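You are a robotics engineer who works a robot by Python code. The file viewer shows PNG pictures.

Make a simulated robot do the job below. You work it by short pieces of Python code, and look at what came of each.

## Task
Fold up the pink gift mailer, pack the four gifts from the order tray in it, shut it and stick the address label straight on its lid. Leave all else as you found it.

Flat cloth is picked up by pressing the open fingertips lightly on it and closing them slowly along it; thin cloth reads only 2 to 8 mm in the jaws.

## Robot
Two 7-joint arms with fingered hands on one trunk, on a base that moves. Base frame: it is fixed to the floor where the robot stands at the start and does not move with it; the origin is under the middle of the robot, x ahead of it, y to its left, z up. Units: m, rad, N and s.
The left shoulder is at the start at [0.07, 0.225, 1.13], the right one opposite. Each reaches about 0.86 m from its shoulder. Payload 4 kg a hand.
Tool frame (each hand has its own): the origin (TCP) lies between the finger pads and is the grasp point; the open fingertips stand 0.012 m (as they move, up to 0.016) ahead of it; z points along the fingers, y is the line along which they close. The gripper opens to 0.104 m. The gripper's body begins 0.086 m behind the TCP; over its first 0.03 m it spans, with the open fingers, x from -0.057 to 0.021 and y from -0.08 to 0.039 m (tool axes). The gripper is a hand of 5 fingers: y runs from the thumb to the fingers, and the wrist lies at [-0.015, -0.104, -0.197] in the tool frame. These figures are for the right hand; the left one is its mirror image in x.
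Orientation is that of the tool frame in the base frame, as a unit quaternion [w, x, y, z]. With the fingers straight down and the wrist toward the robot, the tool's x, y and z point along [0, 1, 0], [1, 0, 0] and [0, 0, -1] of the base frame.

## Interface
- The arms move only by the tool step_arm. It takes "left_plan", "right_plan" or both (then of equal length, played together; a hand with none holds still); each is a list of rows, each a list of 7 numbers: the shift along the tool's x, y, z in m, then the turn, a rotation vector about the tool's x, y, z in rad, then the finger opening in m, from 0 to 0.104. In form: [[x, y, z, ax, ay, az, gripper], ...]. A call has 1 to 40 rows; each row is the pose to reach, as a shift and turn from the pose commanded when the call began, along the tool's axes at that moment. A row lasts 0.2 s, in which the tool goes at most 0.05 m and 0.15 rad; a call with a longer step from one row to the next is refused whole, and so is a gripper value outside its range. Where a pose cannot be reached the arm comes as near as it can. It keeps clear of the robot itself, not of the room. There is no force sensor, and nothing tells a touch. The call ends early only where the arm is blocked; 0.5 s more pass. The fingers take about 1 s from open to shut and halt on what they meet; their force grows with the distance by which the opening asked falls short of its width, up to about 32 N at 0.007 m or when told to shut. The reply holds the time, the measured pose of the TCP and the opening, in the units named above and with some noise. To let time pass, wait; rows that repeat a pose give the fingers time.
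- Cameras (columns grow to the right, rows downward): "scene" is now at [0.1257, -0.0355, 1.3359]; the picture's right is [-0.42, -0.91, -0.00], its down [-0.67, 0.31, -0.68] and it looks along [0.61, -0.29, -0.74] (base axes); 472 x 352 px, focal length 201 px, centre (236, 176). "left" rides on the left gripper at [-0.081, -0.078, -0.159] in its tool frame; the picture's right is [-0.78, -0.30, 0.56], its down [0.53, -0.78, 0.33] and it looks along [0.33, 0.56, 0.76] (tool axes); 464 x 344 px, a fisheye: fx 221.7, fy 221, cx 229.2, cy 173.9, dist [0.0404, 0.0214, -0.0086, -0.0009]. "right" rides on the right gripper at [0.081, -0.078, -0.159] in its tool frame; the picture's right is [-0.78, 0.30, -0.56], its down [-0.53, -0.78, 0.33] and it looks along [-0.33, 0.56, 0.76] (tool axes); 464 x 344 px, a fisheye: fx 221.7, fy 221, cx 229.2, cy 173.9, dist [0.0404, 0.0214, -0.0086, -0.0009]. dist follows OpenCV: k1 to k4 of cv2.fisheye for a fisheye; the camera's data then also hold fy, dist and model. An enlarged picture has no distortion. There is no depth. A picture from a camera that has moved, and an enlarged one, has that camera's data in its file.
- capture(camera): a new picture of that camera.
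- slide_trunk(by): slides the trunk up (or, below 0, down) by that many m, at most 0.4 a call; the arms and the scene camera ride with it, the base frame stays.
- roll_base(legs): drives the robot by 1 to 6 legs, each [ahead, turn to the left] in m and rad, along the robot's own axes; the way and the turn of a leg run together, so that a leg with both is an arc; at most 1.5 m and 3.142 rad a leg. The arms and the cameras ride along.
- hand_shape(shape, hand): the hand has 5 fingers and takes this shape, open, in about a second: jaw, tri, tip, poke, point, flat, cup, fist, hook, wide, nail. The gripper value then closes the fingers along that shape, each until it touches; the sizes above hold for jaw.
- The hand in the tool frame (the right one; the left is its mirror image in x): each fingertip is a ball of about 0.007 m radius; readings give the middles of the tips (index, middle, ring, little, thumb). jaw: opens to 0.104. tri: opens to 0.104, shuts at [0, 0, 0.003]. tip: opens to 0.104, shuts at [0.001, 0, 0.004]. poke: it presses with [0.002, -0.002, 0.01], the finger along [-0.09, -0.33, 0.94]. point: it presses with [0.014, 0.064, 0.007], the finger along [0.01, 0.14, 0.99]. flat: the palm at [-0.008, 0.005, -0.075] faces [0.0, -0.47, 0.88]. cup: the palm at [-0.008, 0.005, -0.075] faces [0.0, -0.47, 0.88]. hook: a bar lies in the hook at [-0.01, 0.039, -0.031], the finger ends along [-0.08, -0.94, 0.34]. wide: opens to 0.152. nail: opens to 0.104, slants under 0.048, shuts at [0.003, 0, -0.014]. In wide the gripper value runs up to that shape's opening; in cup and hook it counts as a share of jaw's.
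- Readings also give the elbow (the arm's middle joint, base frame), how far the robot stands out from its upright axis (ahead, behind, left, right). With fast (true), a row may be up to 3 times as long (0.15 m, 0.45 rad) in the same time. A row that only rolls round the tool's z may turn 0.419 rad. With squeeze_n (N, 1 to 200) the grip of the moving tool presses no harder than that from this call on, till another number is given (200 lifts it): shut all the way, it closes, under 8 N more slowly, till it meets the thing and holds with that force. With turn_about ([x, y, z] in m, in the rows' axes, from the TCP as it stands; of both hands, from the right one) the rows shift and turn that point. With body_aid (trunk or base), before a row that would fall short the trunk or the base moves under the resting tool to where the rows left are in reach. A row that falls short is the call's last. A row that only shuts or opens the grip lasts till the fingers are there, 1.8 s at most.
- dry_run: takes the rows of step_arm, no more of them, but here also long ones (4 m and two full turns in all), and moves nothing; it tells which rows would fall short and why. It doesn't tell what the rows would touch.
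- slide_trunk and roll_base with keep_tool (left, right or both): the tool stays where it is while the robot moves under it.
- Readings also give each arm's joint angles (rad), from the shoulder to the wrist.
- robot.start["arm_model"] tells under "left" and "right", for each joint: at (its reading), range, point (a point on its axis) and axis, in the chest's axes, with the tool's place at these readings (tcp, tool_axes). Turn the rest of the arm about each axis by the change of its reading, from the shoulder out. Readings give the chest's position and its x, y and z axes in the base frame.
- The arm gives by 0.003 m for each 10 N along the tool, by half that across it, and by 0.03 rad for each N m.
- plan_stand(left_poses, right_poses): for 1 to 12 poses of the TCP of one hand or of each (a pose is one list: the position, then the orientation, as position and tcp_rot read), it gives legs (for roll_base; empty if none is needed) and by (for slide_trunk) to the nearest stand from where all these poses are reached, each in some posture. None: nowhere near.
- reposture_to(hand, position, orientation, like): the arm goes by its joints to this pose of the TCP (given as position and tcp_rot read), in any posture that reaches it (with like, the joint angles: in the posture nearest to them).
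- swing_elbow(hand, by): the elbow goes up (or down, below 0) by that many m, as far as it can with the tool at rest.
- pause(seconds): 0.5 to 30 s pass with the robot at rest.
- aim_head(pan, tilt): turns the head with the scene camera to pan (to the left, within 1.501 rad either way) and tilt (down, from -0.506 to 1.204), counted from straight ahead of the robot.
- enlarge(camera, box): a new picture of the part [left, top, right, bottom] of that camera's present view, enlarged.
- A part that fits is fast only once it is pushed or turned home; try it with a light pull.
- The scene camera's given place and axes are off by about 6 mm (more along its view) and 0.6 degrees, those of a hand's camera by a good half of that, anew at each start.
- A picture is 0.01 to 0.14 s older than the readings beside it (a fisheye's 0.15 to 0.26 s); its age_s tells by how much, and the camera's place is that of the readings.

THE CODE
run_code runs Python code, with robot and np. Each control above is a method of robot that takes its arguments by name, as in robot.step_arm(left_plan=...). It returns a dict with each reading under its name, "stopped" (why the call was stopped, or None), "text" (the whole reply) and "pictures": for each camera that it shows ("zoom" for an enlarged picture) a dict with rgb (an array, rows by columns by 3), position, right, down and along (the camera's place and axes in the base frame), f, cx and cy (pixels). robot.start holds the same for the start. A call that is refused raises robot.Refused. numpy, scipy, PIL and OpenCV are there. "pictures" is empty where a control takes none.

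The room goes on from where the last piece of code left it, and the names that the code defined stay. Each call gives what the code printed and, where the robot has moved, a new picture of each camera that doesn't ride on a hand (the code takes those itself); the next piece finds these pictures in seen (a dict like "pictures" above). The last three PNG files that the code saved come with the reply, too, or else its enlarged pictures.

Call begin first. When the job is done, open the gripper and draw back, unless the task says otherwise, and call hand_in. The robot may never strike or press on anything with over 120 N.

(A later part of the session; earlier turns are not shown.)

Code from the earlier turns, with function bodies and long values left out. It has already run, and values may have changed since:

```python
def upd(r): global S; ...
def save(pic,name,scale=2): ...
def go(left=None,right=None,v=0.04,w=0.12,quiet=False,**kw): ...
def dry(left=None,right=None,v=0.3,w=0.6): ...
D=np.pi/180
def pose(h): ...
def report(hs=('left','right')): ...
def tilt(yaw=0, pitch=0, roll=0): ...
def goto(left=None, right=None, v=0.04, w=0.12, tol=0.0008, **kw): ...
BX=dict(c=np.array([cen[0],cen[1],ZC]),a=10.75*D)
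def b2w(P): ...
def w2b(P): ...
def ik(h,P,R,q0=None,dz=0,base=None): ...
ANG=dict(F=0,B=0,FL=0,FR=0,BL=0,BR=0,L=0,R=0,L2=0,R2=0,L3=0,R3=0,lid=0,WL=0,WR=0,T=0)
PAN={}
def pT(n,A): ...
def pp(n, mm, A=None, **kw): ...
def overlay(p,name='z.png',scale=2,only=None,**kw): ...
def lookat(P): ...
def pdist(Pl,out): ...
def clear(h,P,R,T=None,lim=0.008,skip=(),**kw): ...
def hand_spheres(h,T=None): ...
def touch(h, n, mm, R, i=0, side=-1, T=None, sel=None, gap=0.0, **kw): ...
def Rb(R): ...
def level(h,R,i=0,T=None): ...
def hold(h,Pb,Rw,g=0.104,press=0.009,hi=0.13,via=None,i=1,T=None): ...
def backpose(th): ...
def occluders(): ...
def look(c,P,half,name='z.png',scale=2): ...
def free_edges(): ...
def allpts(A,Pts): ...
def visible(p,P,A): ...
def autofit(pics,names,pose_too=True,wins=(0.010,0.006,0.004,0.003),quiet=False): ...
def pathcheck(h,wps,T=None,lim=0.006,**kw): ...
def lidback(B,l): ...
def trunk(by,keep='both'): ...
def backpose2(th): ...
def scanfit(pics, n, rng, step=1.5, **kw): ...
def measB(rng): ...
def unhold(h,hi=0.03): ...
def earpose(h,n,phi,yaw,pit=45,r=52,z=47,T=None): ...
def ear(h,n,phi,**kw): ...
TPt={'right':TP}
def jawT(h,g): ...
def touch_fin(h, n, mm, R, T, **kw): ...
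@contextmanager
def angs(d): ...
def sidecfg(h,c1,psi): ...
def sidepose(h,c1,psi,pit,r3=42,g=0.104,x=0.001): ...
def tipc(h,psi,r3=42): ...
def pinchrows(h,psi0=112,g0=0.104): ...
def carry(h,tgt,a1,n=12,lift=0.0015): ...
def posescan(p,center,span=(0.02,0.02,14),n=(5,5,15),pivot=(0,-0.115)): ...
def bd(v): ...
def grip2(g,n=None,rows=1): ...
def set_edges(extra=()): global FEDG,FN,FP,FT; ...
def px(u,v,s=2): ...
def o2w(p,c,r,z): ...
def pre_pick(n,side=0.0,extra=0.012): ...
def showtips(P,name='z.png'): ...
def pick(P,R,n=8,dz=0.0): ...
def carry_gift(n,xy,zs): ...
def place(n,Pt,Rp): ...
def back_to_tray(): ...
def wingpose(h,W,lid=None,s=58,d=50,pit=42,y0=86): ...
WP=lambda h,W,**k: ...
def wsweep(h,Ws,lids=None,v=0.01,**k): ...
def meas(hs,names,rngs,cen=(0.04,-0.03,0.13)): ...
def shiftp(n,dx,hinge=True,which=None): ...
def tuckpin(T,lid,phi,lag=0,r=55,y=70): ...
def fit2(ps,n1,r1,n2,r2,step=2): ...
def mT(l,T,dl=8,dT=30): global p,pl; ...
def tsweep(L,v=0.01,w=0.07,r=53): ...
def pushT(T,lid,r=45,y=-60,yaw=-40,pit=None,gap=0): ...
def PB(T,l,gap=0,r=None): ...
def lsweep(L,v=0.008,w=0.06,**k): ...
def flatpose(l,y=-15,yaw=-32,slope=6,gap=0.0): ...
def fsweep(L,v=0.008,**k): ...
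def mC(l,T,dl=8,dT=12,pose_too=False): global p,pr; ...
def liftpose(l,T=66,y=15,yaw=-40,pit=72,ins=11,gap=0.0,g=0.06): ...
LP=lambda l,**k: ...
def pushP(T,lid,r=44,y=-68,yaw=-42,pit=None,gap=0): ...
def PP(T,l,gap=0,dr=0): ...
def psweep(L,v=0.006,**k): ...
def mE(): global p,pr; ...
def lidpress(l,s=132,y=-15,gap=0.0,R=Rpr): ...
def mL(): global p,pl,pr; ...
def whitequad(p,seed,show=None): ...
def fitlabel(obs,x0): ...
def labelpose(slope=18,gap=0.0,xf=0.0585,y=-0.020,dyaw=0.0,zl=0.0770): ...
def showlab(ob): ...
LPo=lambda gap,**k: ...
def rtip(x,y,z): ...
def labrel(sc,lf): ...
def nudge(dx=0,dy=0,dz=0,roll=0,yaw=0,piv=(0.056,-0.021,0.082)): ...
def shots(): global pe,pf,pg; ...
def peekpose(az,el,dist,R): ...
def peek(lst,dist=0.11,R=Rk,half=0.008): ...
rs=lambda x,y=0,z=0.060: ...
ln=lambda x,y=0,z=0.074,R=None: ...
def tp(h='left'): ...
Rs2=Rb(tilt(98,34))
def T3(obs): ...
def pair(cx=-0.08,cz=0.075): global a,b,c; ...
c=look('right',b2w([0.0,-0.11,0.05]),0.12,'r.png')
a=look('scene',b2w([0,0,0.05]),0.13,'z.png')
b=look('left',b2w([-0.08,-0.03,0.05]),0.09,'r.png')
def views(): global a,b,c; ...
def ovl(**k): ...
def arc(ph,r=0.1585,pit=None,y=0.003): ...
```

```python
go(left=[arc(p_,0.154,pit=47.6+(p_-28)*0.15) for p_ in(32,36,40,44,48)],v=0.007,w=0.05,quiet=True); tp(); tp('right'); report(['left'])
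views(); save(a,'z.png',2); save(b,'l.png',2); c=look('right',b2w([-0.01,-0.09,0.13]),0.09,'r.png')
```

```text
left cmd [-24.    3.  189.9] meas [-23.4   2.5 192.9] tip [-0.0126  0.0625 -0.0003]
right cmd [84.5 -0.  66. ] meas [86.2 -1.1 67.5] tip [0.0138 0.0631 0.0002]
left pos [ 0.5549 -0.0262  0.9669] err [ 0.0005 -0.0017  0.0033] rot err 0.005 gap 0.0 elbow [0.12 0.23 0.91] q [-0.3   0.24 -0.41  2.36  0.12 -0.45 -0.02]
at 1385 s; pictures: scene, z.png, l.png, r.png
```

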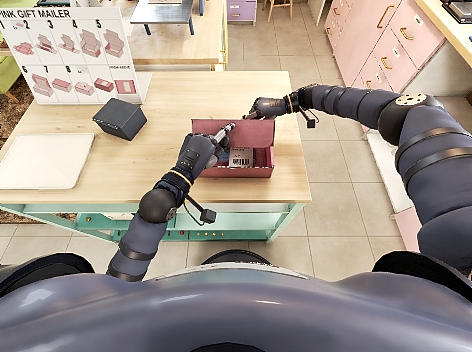

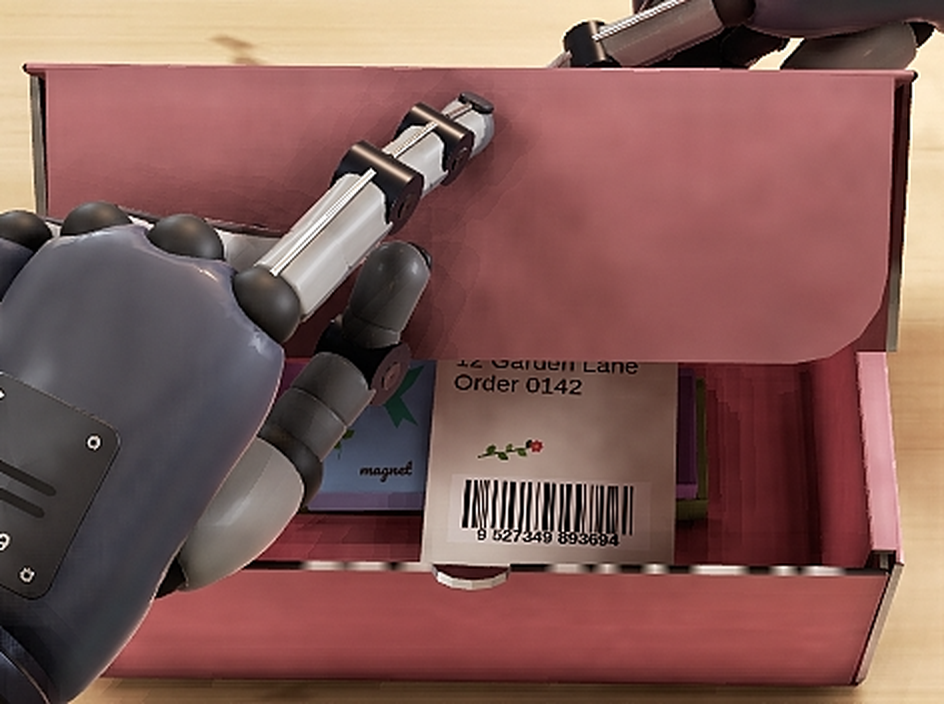

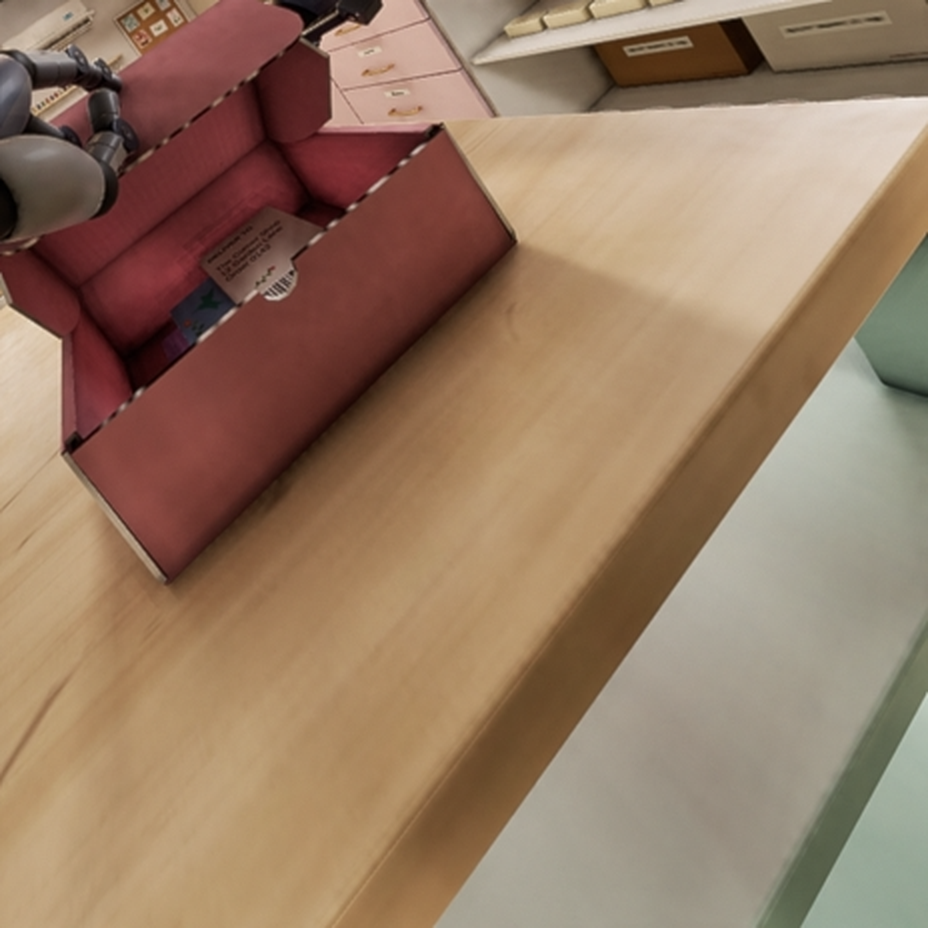

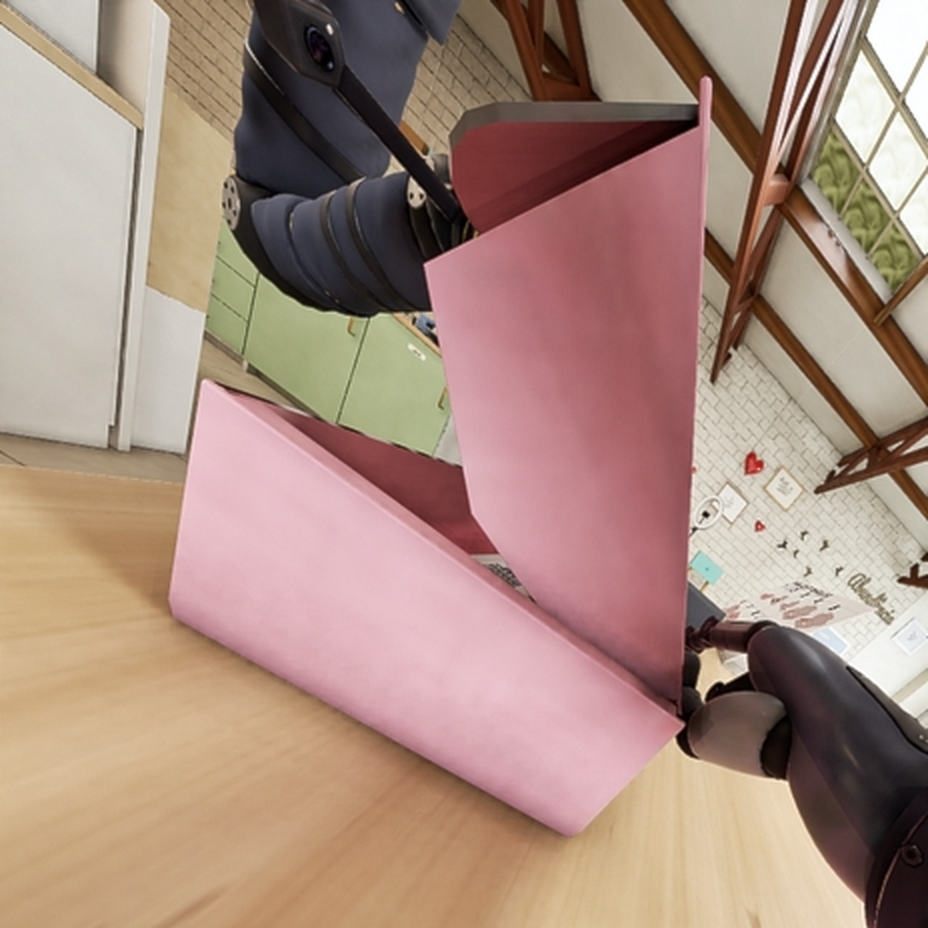

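```python
pitf=lambda p_: np.interp(p_,[48,70,90,115],[50.6,40,24,4])
q=None
for p_ in [55,65,75,85,95,105,115]:
    P,R,_=arc(p_,0.154,pit=pitf(p_)); r=ik('left',P,R,q); q=r[0]
    with angs({'lid':90-p_-6,'T':89}): cl=clear('left',P-bd([0.003,0,0]),R,TPt['left'],0.012)
    print(p_,q.round(2),round(r[1],4),round(r[2],3),cl)
go(left=[arc(p_,0.154,pit=pitf(p_)) for p_ in(52,56,60,64,68)],v=0.008,w=0.05,quiet=True); tp(); tp('right'); report(['left'])
a=look('scene',b2w([0,0,0.11]),0.14,'z.png'); c=look('right',b2w([0.02,-0.09,0.14]),0.09,'r.png')
```

```text
55 [-0.22  0.22 -0.4   2.39  0.14 -0.63 -0.  ] 0.0 0.0 [('lid', 'index_tip', 7), ('T', 'ring1', -5)]
65 [-0.07  0.19 -0.39  2.4   0.17 -0.86  0.02] 0.0 0.0 [('lid', 'index_tip', 7), ('T', 'ring1', -6)]
75 [ 0.11  0.16 -0.38  2.37  0.21 -1.12  0.05] 0.0 0.0 [('lid', 'index_tip', 7), ('T', 'ring1', -6)]
85 [ 0.31  0.13 -0.37  2.29  0.27 -1.37  0.07] 0.0 0.0 [('lid', 'index_tip', 7), ('T', 'index_tip', -4)]
95 [ 0.48  0.09 -0.37  2.16  0.32 -1.55  0.09] 0.0 0.0 [('lid', 'index_tip', 7), ('T', 'index_tip', -4)]
105 [ 0.63  0.06 -0.36  2.    0.35 -1.68  0.08] 0.0 0.0 [('lid', 'index_tip', 7), ('T', 'thumb2', -5)]
115 [ 0.76  0.03 -0.37  1.81  0.38 -1.76  0.07] 0.0 0.0 [('lid', 'index_tip', 7), ('T', 'thumb2', -6)]
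left cmd [ 21.3   3.  218.3] meas [ 21.9   1.1 220.1] tip [-0.0143  0.0622  0.    ]
right cmd [84.5 -0.  66. ] meas [85.8 -0.9 67.5] tip [0.0138 0.0631 0.0002]
left pos [ 0.5941 -0.0238  1.0017] err [ 0.0011 -0.002   0.0024] rot err 0.004 gap 0.0959 elbow [0.21 0.22 0.89] q [ 0.    0.2  -0.41  2.39  0.16 -0.93  0.06]
at 1388 s; pictures: scene, z.png, r.png
```

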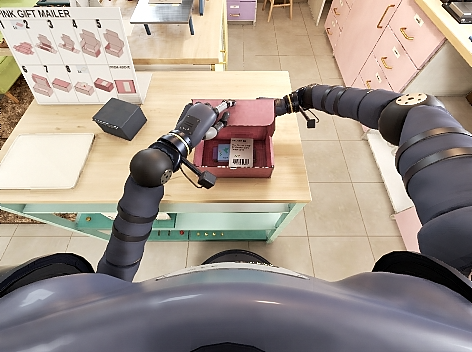

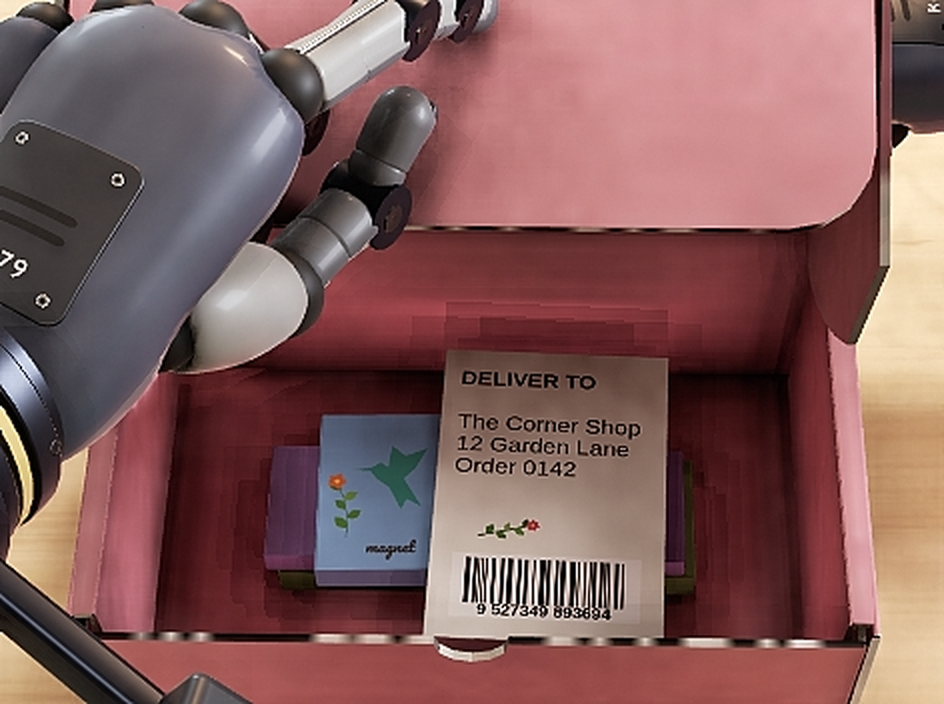

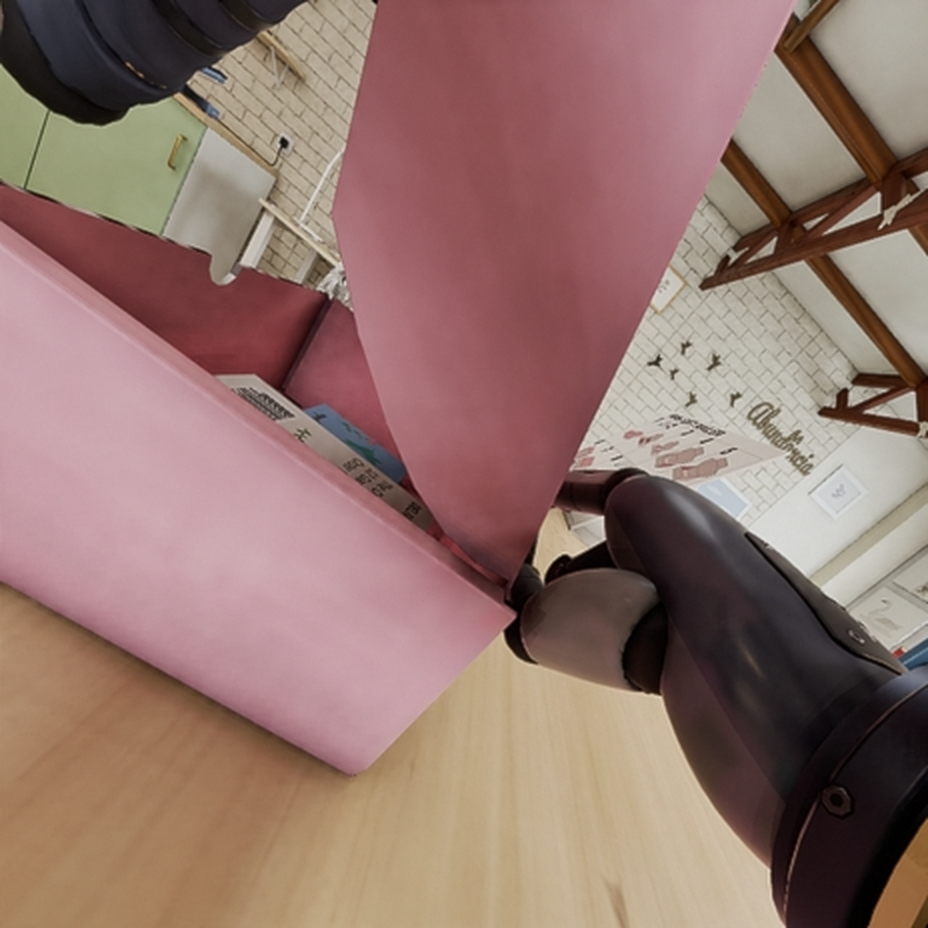

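```python
upd(robot.pause(seconds=20))
wr=[(rs(0.097,-0.01,0.07),Rs2,0.0),(rs(0.10,-0.16,0.085),Rb(tilt(80,38)),0.0)]
dry(right=wr); go(right=wr,v=0.03)
go(left=[arc(66,0.157,pit=40),arc(62,0.163,pit=40),arc(58,0.185,pit=40)],v=0.006,w=0.05,quiet=True); tp()
a=look('scene',b2w([0,0,0.11]),0.14,'z.png'); c=look('right',b2w([0.02,-0.09,0.14]),0.12,'r.png')
```

```text
every row is in reach
right fingertips at the last pose, as now bent (base frame): [[0.607, -0.444, 0.912], [0.582, -0.533, 0.913], [0.592, -0.546, 0.916], [0.601, -0.554, 0.919], [0.583, -0.479, 0.912]]
right pos [ 0.7234 -0.2734  0.8741] err [ 0.0012 -0.0016  0.002 ] rot err 0.004 gap 0.0 elbow [ 0.44 -0.49  1.13] q [ 1.29  0.73 -1.99  0.89  0.2   1.15  1.02]
Traceback (most recent call last):
  File "code237", line 4, in <module>
    go(left=[arc(66,0.157,pit=40),arc(62,0.163,pit=40),arc(58,0.185,pit=40)],v=0.006,w=0.05,quiet=True); tp()
    ~~^^^^^^^^^^^^^^^^^^^^^^^^^^^^^^^^^^^^^^^^^^^^^^^^^^^^^^^^^^^^^^^^^^^^^^^^^^^^^^^^^^^^^^^^^^^^^^^^^
  File "code4", line 48, in go
    return play(build(left,right,v,w),quiet,**kw)
  File "code31", line 11, in play
    if 'every row is in reach' not in d['text']: raise Abort('DRY: '+str(notes(d['text'])))
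                                                 ^^^^^^^^^^^^^^^^^^^^^^^^^^^^^^^^^^^^^^^^^^
Abort: DRY: ['left hand would fall short: row 10 (row 10: joint 4 at its end (1 is at the shoulder); short by 0.005 m and 0.0 rad; the last pose is in reach with the trunk moved by 0.05 m; with body_aid the robot looks for a place from which the rows are in reach)']
at 1409 s; pictures: scene
```

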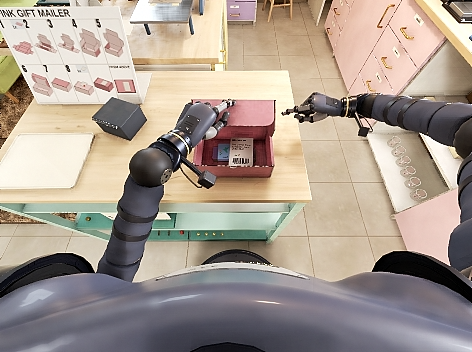

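```python
pitf=lambda p_: np.interp(p_,[68,80,90,100,110],[41,27,16,6,-3])
q=None
for p_ in [72,80,90,100,105,110]:
    P,R,_=arc(p_,0.154,pit=pitf(p_)); r=ik('left',P,R,q); q=r[0]
    P2,R2,_=arc(p_,0.159,pit=pitf(p_))
    with angs({'lid':90-p_-6,'T':89}):
        C,rr,nm=hand_spheres('left',TPt['left']); Cb=w2b(C@R2.T+P2); Rn,t=pT('T',ANG); d=pdist((Cb-t)@Rn,PAN['T'][3])-rr; o=np.argsort(d)[:4]
    print(p_,q.round(2),round(r[1],4),round(r[2],3),[(nm[i],round(d[i]*1000)) for i in o])
wl=[arc(p_,0.154,pit=pitf(p_)) for p_ in(72,76,80,85,90,95,100,105)]
dry(left=wl)
```

```text
72 [ 0.1   0.19 -0.4   2.39  0.2  -1.11  0.08] 0.0 0.0 [('ring1', 0), ('index_tip', 0), ('ring2', 4), ('thumb2', 5)]
80 [ 0.31  0.14 -0.4   2.33  0.26 -1.41  0.11] 0.0 0.0 [('index_tip', 1), ('ring1', 5), ('thumb2', 8), ('ring2', 10)]
90 [ 0.53  0.09 -0.39  2.18  0.33 -1.68  0.13] 0.0 0.0 [('index_tip', 1), ('thumb2', 11), ('ring1', 11), ('index2', 12)]
100 [ 0.71  0.05 -0.38  1.98  0.38 -1.83  0.12] 0.0 0.0 [('index_tip', 2), ('thumb2', 12), ('index2', 13), ('thumb_tip', 14)]
105 [ 0.78  0.03 -0.38  1.87  0.4  -1.88  0.12] 0.0 0.0 [('index_tip', 2), ('thumb2', 12), ('index2', 13), ('thumb_tip', 14)]
110 [ 0.85  0.01 -0.39  1.75  0.41 -1.91  0.1 ] 0.0 0.0 [('index_tip', 3), ('thumb2', 12), ('index2', 13), ('thumb_tip', 14)]
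every row is in reach
left fingertips at the last pose, as now bent (base frame): [[0.667, -0.295, 1.046], [0.638, -0.226, 1.101], [0.647, -0.213, 1.106], [0.656, -0.205, 1.111], [0.643, -0.273, 1.072]]
at 1409 s; pictures: scene
```

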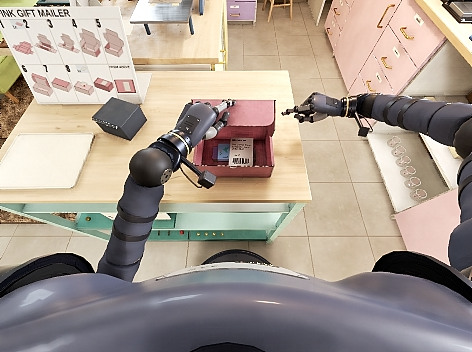

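```python
go(left=wl[:5],v=0.010,w=0.06,quiet=True); tp()
c=look('right',b2w([0.03,-0.09,0.14]),0.12,'l.png')
go(left=wl[5:],v=0.010,w=0.06,quiet=True); tp()
a=look('scene',b2w([0,0,0.11]),0.14,'z.png'); c=look('right',b2w([0.04,-0.09,0.14]),0.12,'r.png')
```

```text
left cmd [ 79.    3.  229.5] meas [ 78.7   0.6 227.4] tip [-0.014   0.0622  0.0013]
left cmd [118.9   3.  224.3] meas [119.4   0.9 223.2] tip [-0.014   0.0622  0.0013]
at 1414 s; pictures: scene, l.png, z.png, r.png
```

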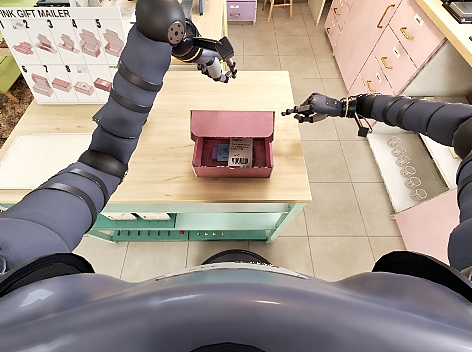

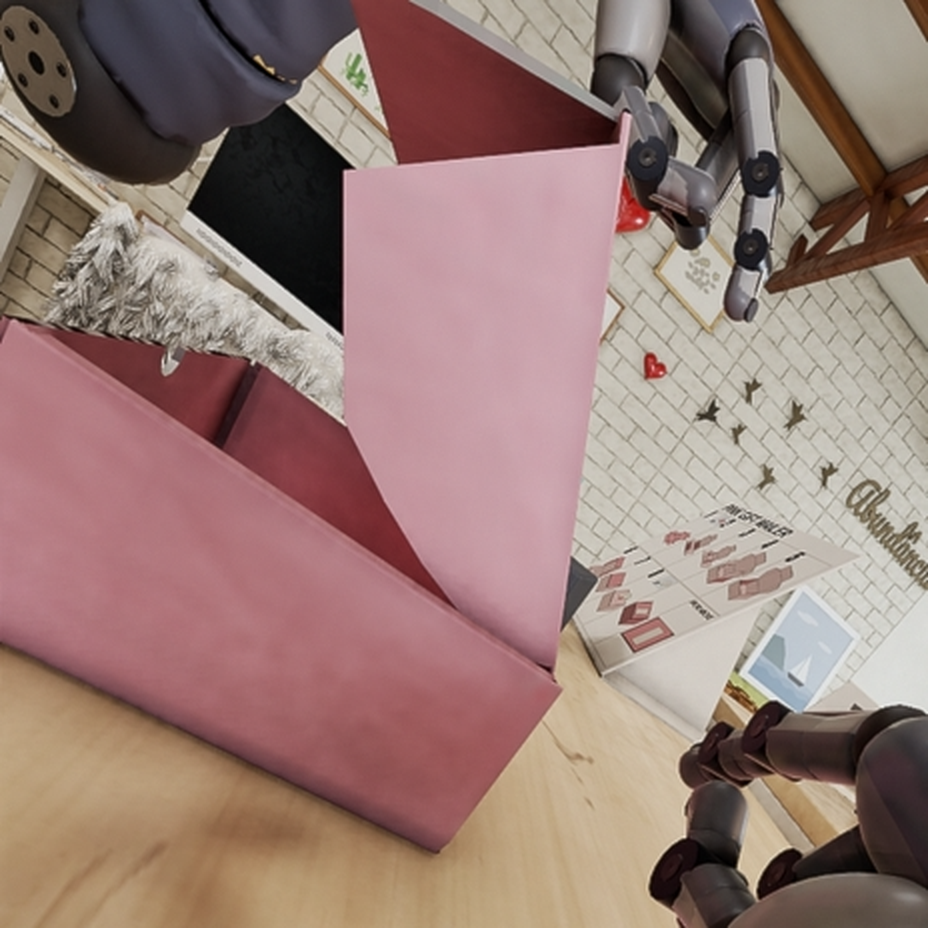

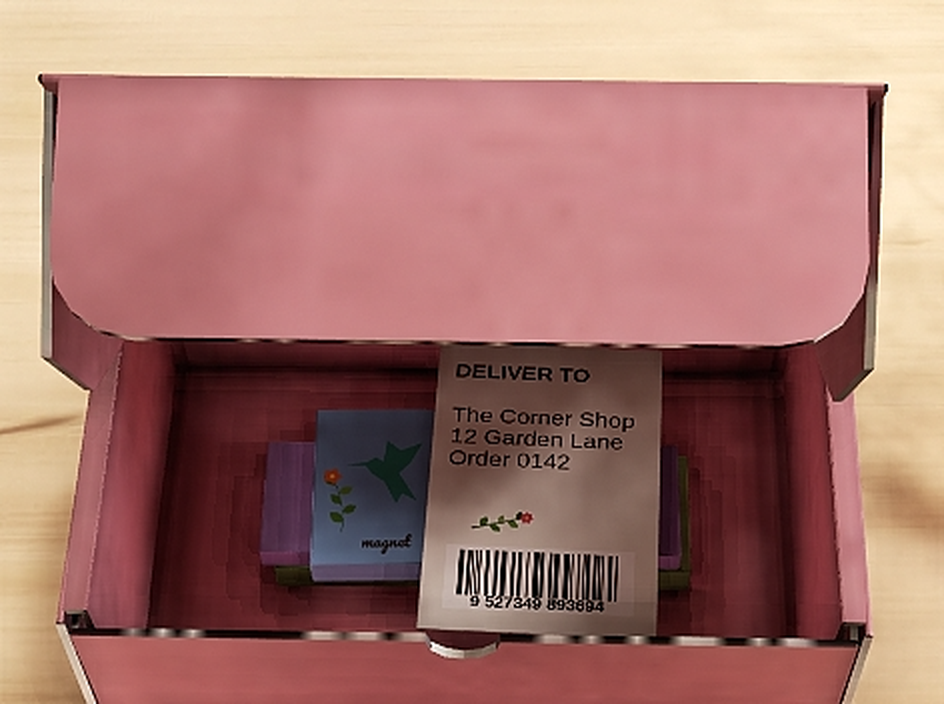

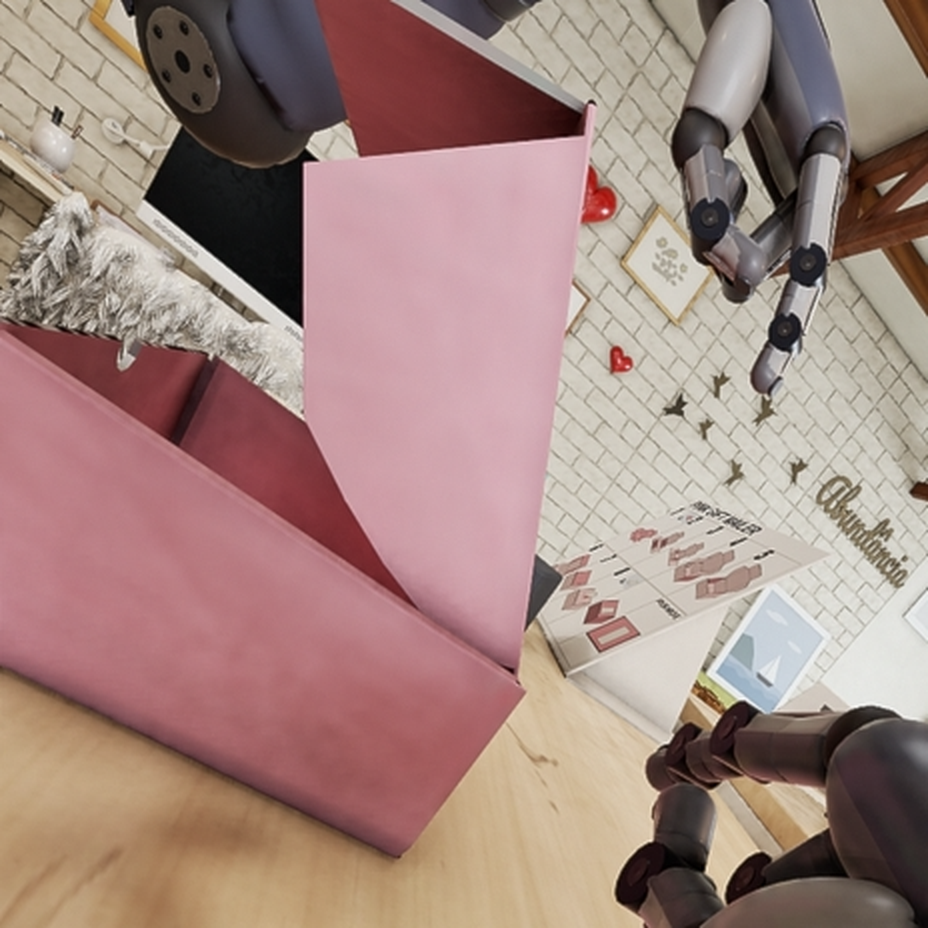

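```python
BX['c']=np.array([0.609,-0.0590,0.8225]); BX['a']=-1.8*D; ANG.update(lid=25,T=75,F=86)
a=look('scene',b2w([0,0,0.11]),0.16,None); c=look('right',b2w([0.0,-0.09,0.13]),0.14,None)
fit2([a,c],'lid',(15,35),'T',(60,95))
autofit([a,c],['lid','T','WL','WR'],wins=(0.005,0.004,0.003))
overlay(a,'z.png',only=['F','lid','T','L2','R2','WL','WR']); overlay(c,'r.png',only=['R','lid','WR','T'])
```

```text
[[86.0, 26.0, 84.0], [83.3, 26.0, 86.0], [80.5, 26.0, 82.0]]
{'lid': 27.9, 'T': 78.6, 'WL': 83.8, 'WR': 86.4} [ 0.6128 -0.0578] -1.15 n 312 med 0.48
at 1414 s; pictures: z.png, r.png
```

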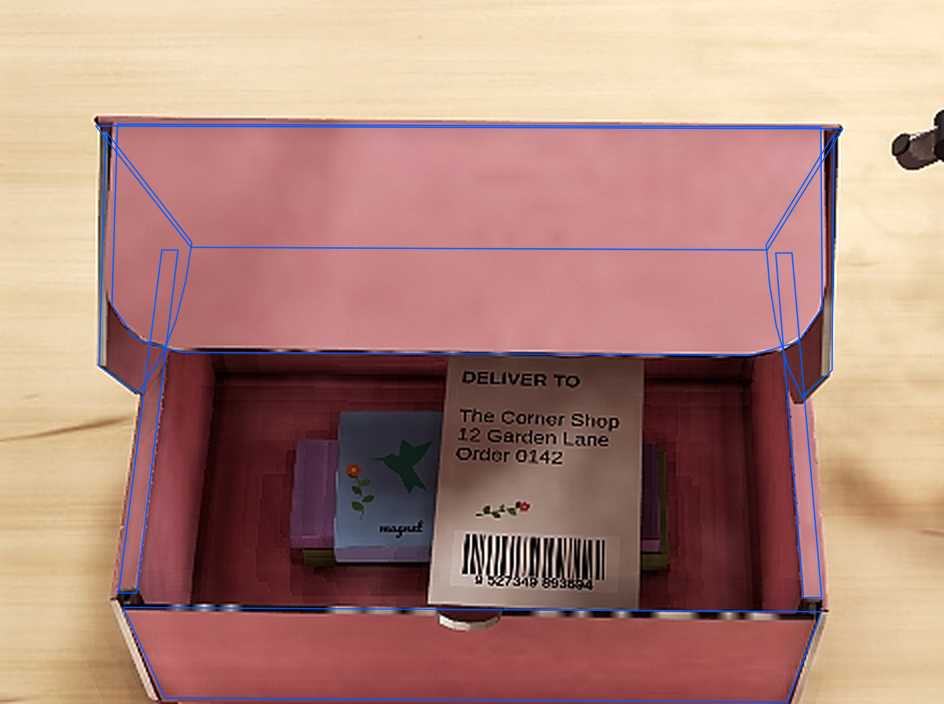

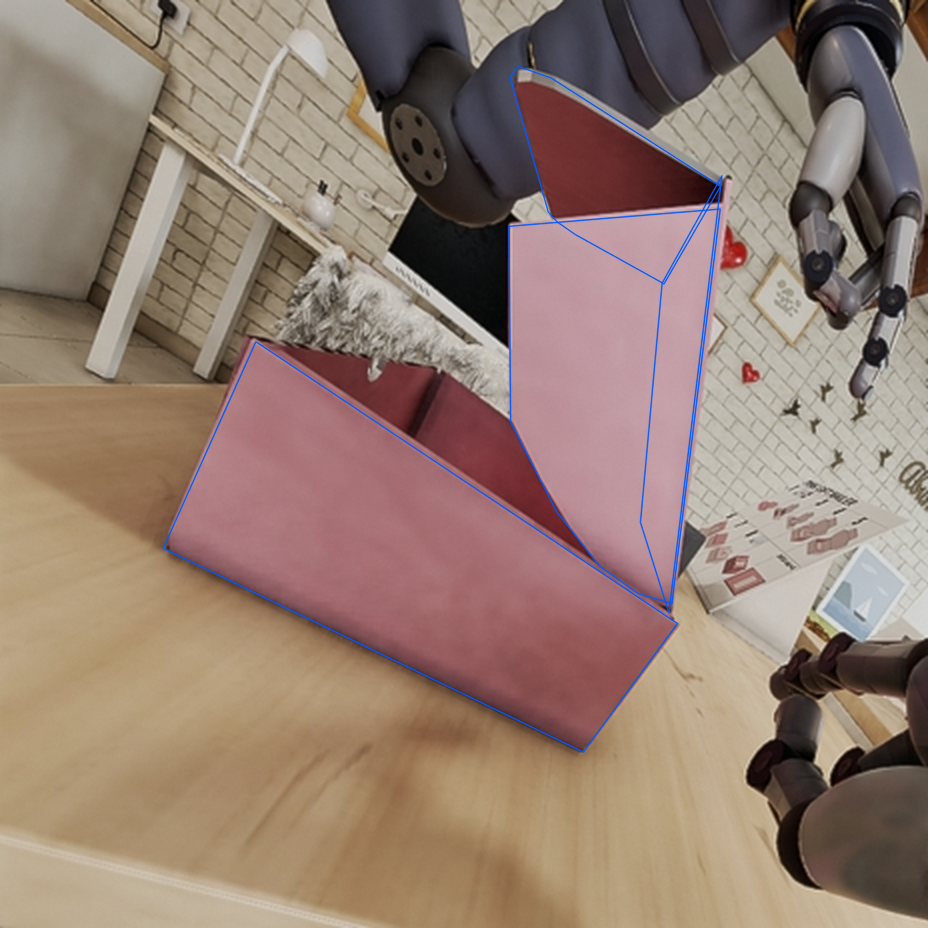

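```python
def edgepose(l,T=79,yaw=-62,pit=8,dep=0.012,y=0.0,gap=0.0):
    R=Rb(tilt(yaw,pit)); E=pp('T',[370.5,y*1000,-1],lid=l,T=T); ey=bd([0,1,0]); ex=bd([1,0,0])
    P=E-ex*0.03-np.array([0,0,dep])-R@TPt['left'][0]
    C,r,nm=hand_spheres('left',TPt['left']); k=[i for i,n in enumerate(nm) if n[:5]=='index']
    for it in range(15):
        V=C[k]@R.T+P-E; V-=np.outer(V@ey,ey); d=np.linalg.norm(V,axis=1)-r[k]; P=P+ex*d.min()
    return P-ex*gap,R,0.0
q=None
for yaw,pit in [(-62,8),(-50,15)]:
  for l in [28,15,0,-15,-28]:
    P,R,_=edgepose(l,yaw=yaw,pit=pit); r=ik('left',P,R,q); q=r[0]
    with angs({'lid':l,'T':79}):
        C,rr,nm=hand_spheres('left',TPt['left']); Cb=w2b(C@R.T+P); Rn,t=pT('T',ANG); d=pdist((Cb-t)@Rn,PAN['T'][3])-rr; o=[i for i in np.argsort(d) if nm[i][:5]!='index'][:2]
    print(yaw,l,(w2b(P+R@TPt['left'][0])*1000).round(),q.round(2),round(r[1],4),round(r[2],3),[(nm[i],round(d[i]*1000)) for i in o])
```

```text
-62 28 [-68.   0. 174.] [ 0.45  0.47 -0.42  2.31  1.   -1.58 -0.1 ] 0.0 0.0 [('ring1', 0), ('little1', 6)]
-62 15 [-40.  -0. 202.] [ 0.58  0.43 -0.41  2.22  1.05 -1.63 -0.1 ] 0.0 0.0 [('ring1', 1), ('ring2', 8)]
-62 0 [ -0.   0. 225.] [ 0.7   0.4  -0.41  2.08  1.09 -1.65 -0.13] 0.0 0.0 [('ring1', 2), ('ring2', 8)]
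-62 -15 [ 44.   0. 237.] [ 0.8   0.36 -0.42  1.91  1.09 -1.64 -0.21] 0.0 0.0 [('ring1', 2), ('ring2', 8)]
-62 -28 [ 84.   0. 239.] [ 0.87  0.32 -0.44  1.74  1.09 -1.6  -0.3 ] 0.0 0.0 [('ring1', 2), ('ring2', 8)]
-50 28 [-66.   0. 174.] [ 0.24  0.4  -0.37  2.45  0.74 -1.5  -0.01] 0.0 0.0 [('ring1', 1), ('little1', 4)]
-50 15 [-38.   0. 202.] [ 0.39  0.37 -0.35  2.38  0.8  -1.57  0.01] 0.0 0.0 [('ring1', 1), ('little1', 4)]
-50 0 [  2.   0. 225.] [ 0.53  0.34 -0.35  2.25  0.85 -1.59 -0.01] 0.0 0.0 [('ring1', 1), ('little1', 4)]
-50 -15 [ 46.   0. 237.] [ 0.63  0.31 -0.35  2.09  0.87 -1.58 -0.07] 0.0 0.0 [('ring1', 1), ('little1', 4)]
-50 -28 [ 86.   0. 239.] [ 0.7   0.28 -0.36  1.94  0.87 -1.53 -0.14] 0.0 0.0 [('ring1', 1), ('little1', 4)]
at 1414 s; pictures: none, as the robot has not moved
```

```python
EP=lambda l,**k: edgepose(l,**{'yaw':-58,'pit':6,'dep':0.008,**k})
P0,R0,_=EP(27.5,gap=0.012); P,R=pose('left')
wl=[(P+[0,0,0.02],R,0.0),(b2w([0.02,0,0.245])-R0@TPt['left'][0],R0,0.0),(P0+[0,0,0.04],R0,0.0),(P0,R0,0.0)]
pathcheck('left',wl,TPt['left'],0.006); dry(left=wl)
goto(left=wl,v=0.05); tp()
a=look('scene',b2w([0,0,0.13]),0.14,'z.png'); c=look('right',b2w([-0.03,-0.02,0.17]),0.10,'r.png'); b=look('left',b2w([-0.03,0,0.17]),0.08,'l.png')
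```

```text
path 19 rows; clear
every row is in reach
left fingertips at the last pose, as now bent (base frame): [[0.49, -0.23, 1.001], [0.498, -0.151, 1.051], [0.512, -0.145, 1.056], [0.524, -0.142, 1.061], [0.479, -0.197, 1.025]]
left pos [0.5145 0.0058 0.9954] err [-0.0019  0.0012  0.0009] rot err 0.004 gap 0.0001 elbow [0.35 0.32 0.97] q [ 0.51  0.52 -0.5   2.38  0.96 -1.61  0.07]
left cmd [-76.2  -0.  178.9] meas [-78.3   1.8 178. ] tip [-0.014   0.0622  0.0013]
at 1417 s; pictures: scene, z.png, r.png, l.png
```

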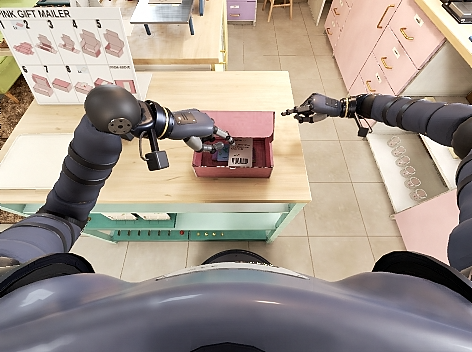

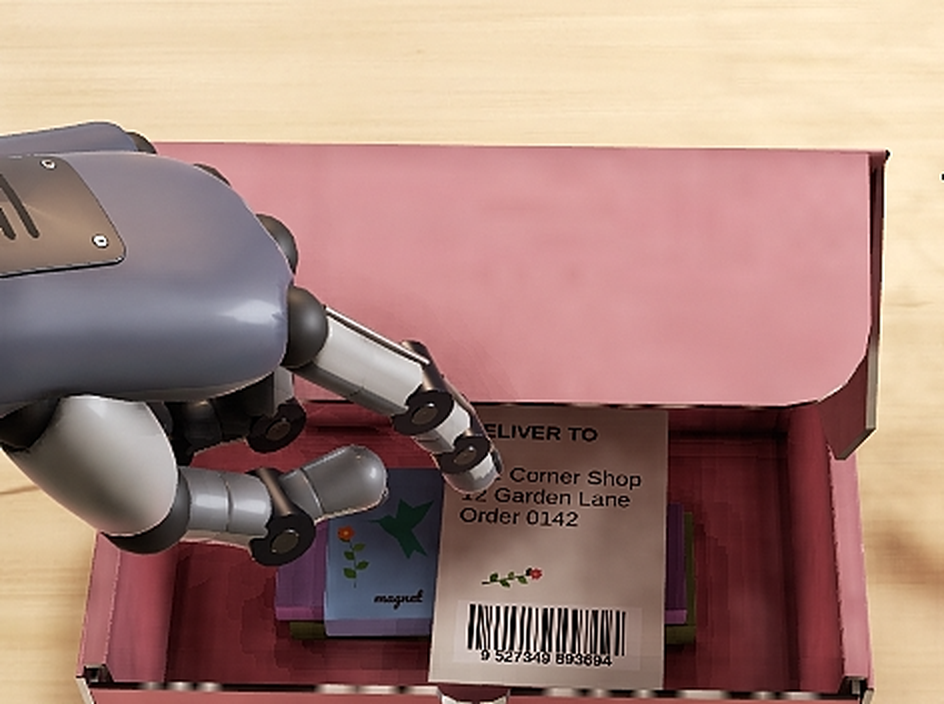

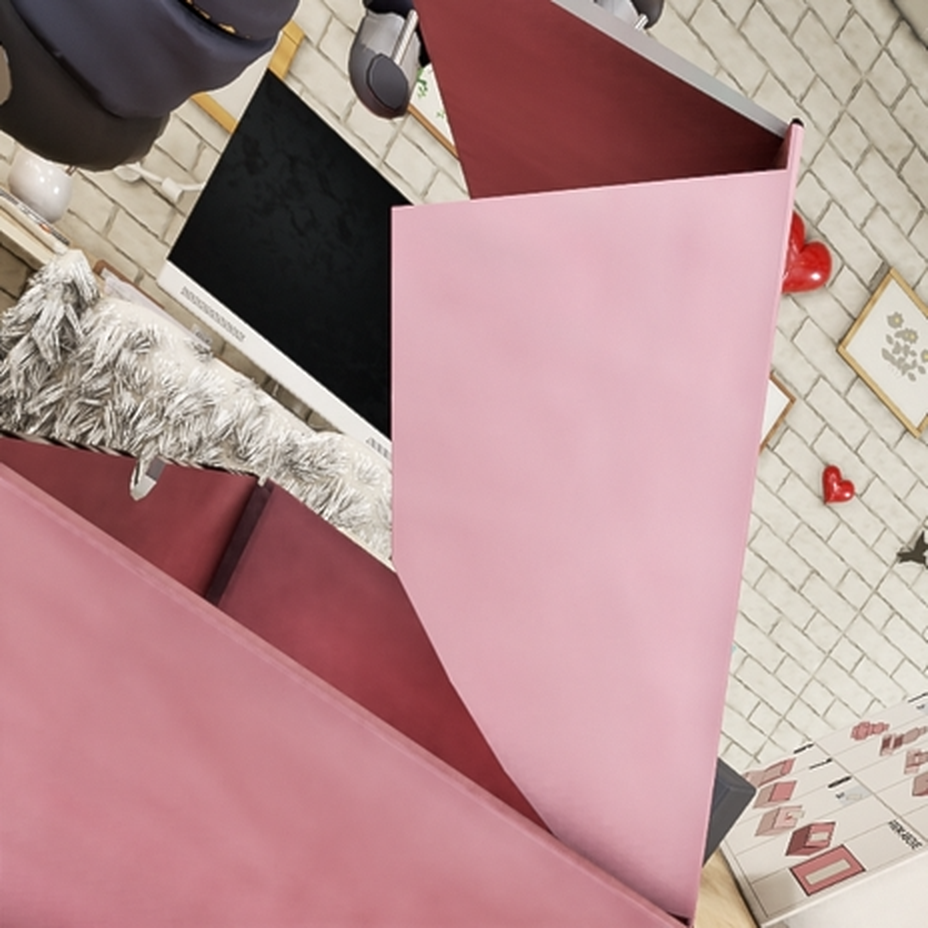

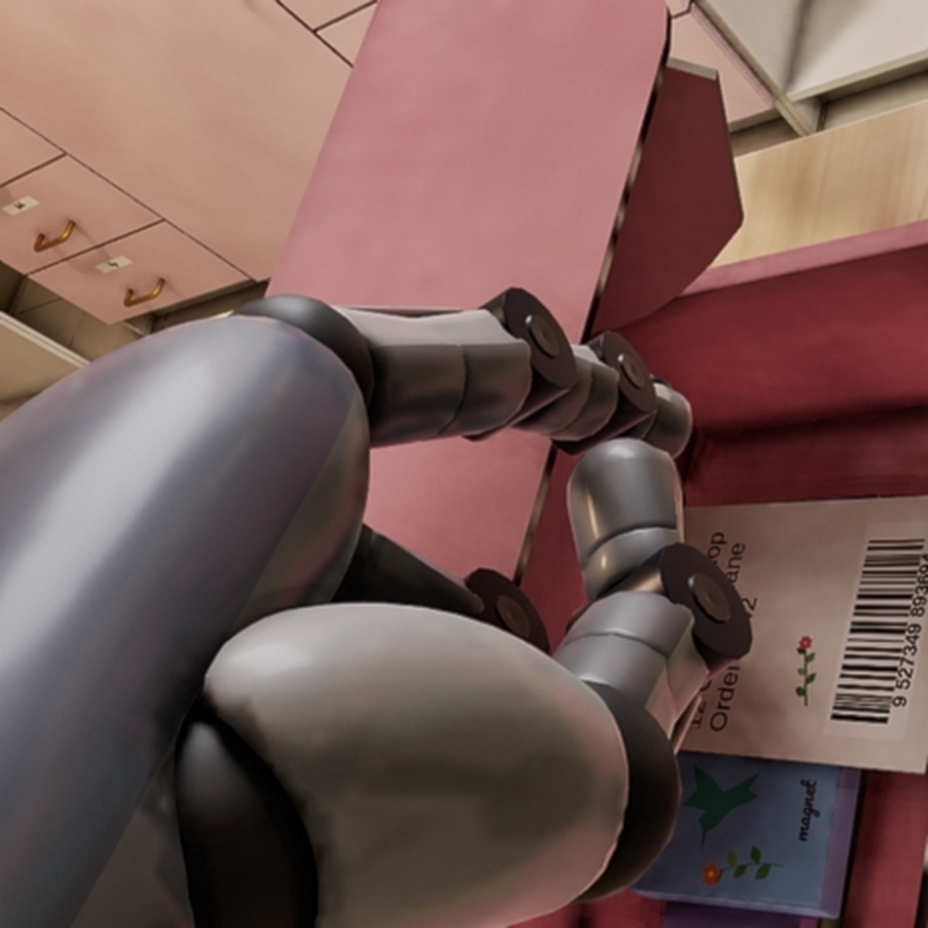

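```python
go(left=[EP(27.5)],v=0.01,quiet=True)
go(left=[EP(l) for l in(23,18,12,6,0)],v=0.015,quiet=True); tp()
a=look('scene',b2w([0,0,0.13]),0.15,None); c=look('right',b2w([0.02,-0.09,0.14]),0.15,None)
overlay(a,'z.png',only=['F','lid','T','L2','R2'],lid=0); overlay(c,'r.png',only=['R','lid','WR','T'],lid=0)
```

```text
left cmd [  2.5  -0.  229.1] meas [  1.9   0.5 229.6] tip [-0.0141  0.0626 -0.0005]
at 1420 s; pictures: scene, z.png, r.png
```

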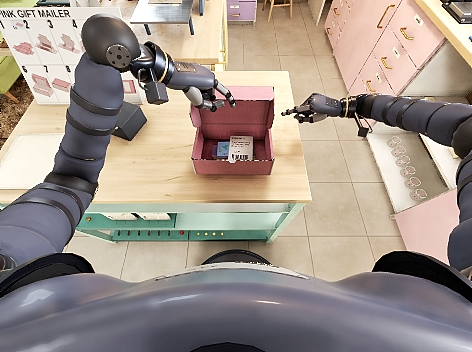

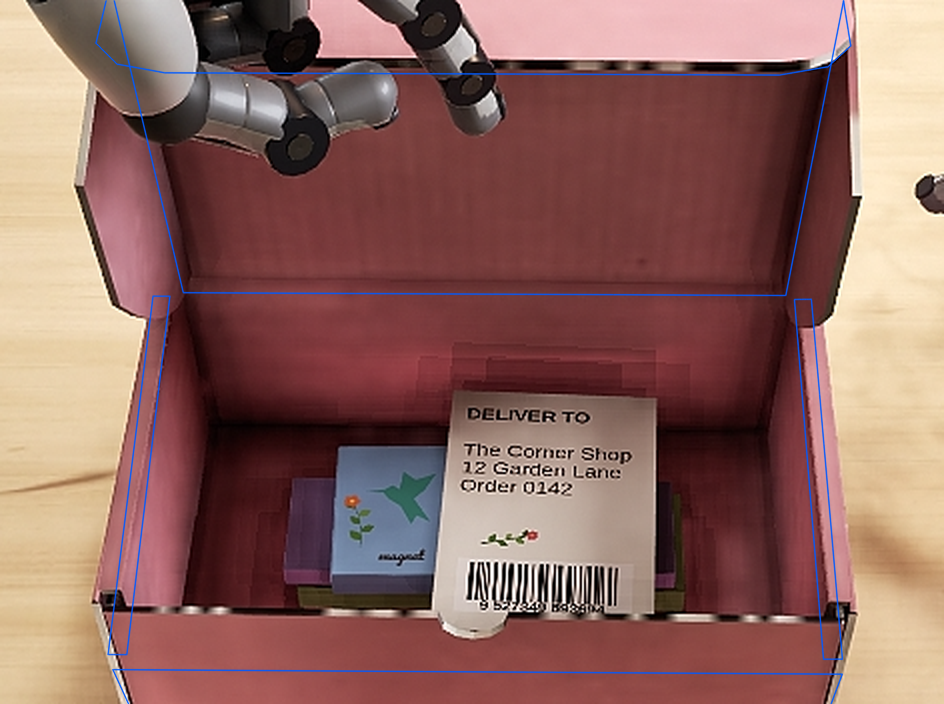

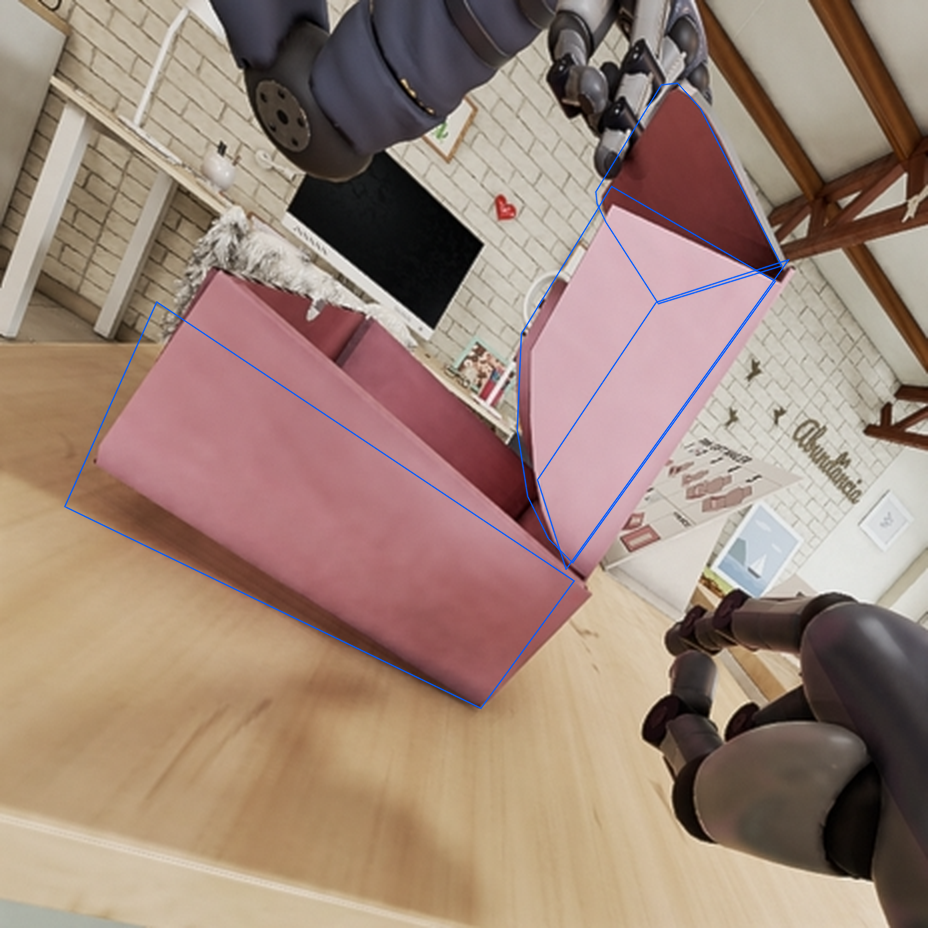

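```python
go(left=[EP(l) for l in(4,8,12,15)],v=0.012,quiet=True); tp()
ANG.update(lid=15)
Rh=Rb(tilt(68,26)); rh=lambda z,x=-0.045,y=-0.1115: b2w([x,y,z])-Rh@TPt['right'][0]
wr=[(rh(0.11,0.0,-0.16),Rh,0.0),(rh(0.10),Rh,0.0),(rh(0.088),Rh,0.0)]
pathcheck('right',wr,TPt['right'],0.004); dry(right=wr)
print(w2b(pp('R2',PAN['R2'][3]*1000))*1000)
goto(right=wr,v=0.05); tp('right')
a=look('scene',b2w([-0.02,-0.06,0.08]),0.10,'z.png'); c=look('right',b2w([-0.03,-0.11,0.05]),0.09,'r.png'); b=look('left',b2w([-0.045,-0.11,0.08]),0.05,'l.png')
```

```text
left cmd [-36.9  -0.  205.7] meas [-38.4  -0.4 204.1] tip [-0.0147  0.0633  0.0007]
path 15 rows; clear
every row is in reach
right fingertips at the last pose, as now bent (base frame): [[0.48, -0.344, 0.911], [0.439, -0.425, 0.931], [0.446, -0.439, 0.935], [0.454, -0.449, 0.939], [0.45, -0.373, 0.921]]
[[ -74.     -116.2556   73.9797]
 [ -74.     -110.2572   73.8402]
 [  74.     -110.2572   73.8402]
 [  74.     -116.2556   73.9797]]
right pos [ 0.5557 -0.2231  0.8823] err [-0.0006  0.0024 -0.0004] rot err 0.005 gap 0.0 elbow [ 0.32 -0.59  1.19] q [ 1.43  1.2  -2.1   1.99  0.    0.24  1.08]
right cmd [ -45.  -111.5   88. ] meas [ -44.8 -108.9   88. ] tip [ 0.0133  0.0633 -0.0002]
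at 1424 s; pictures: scene, z.png, r.png, l.png
```

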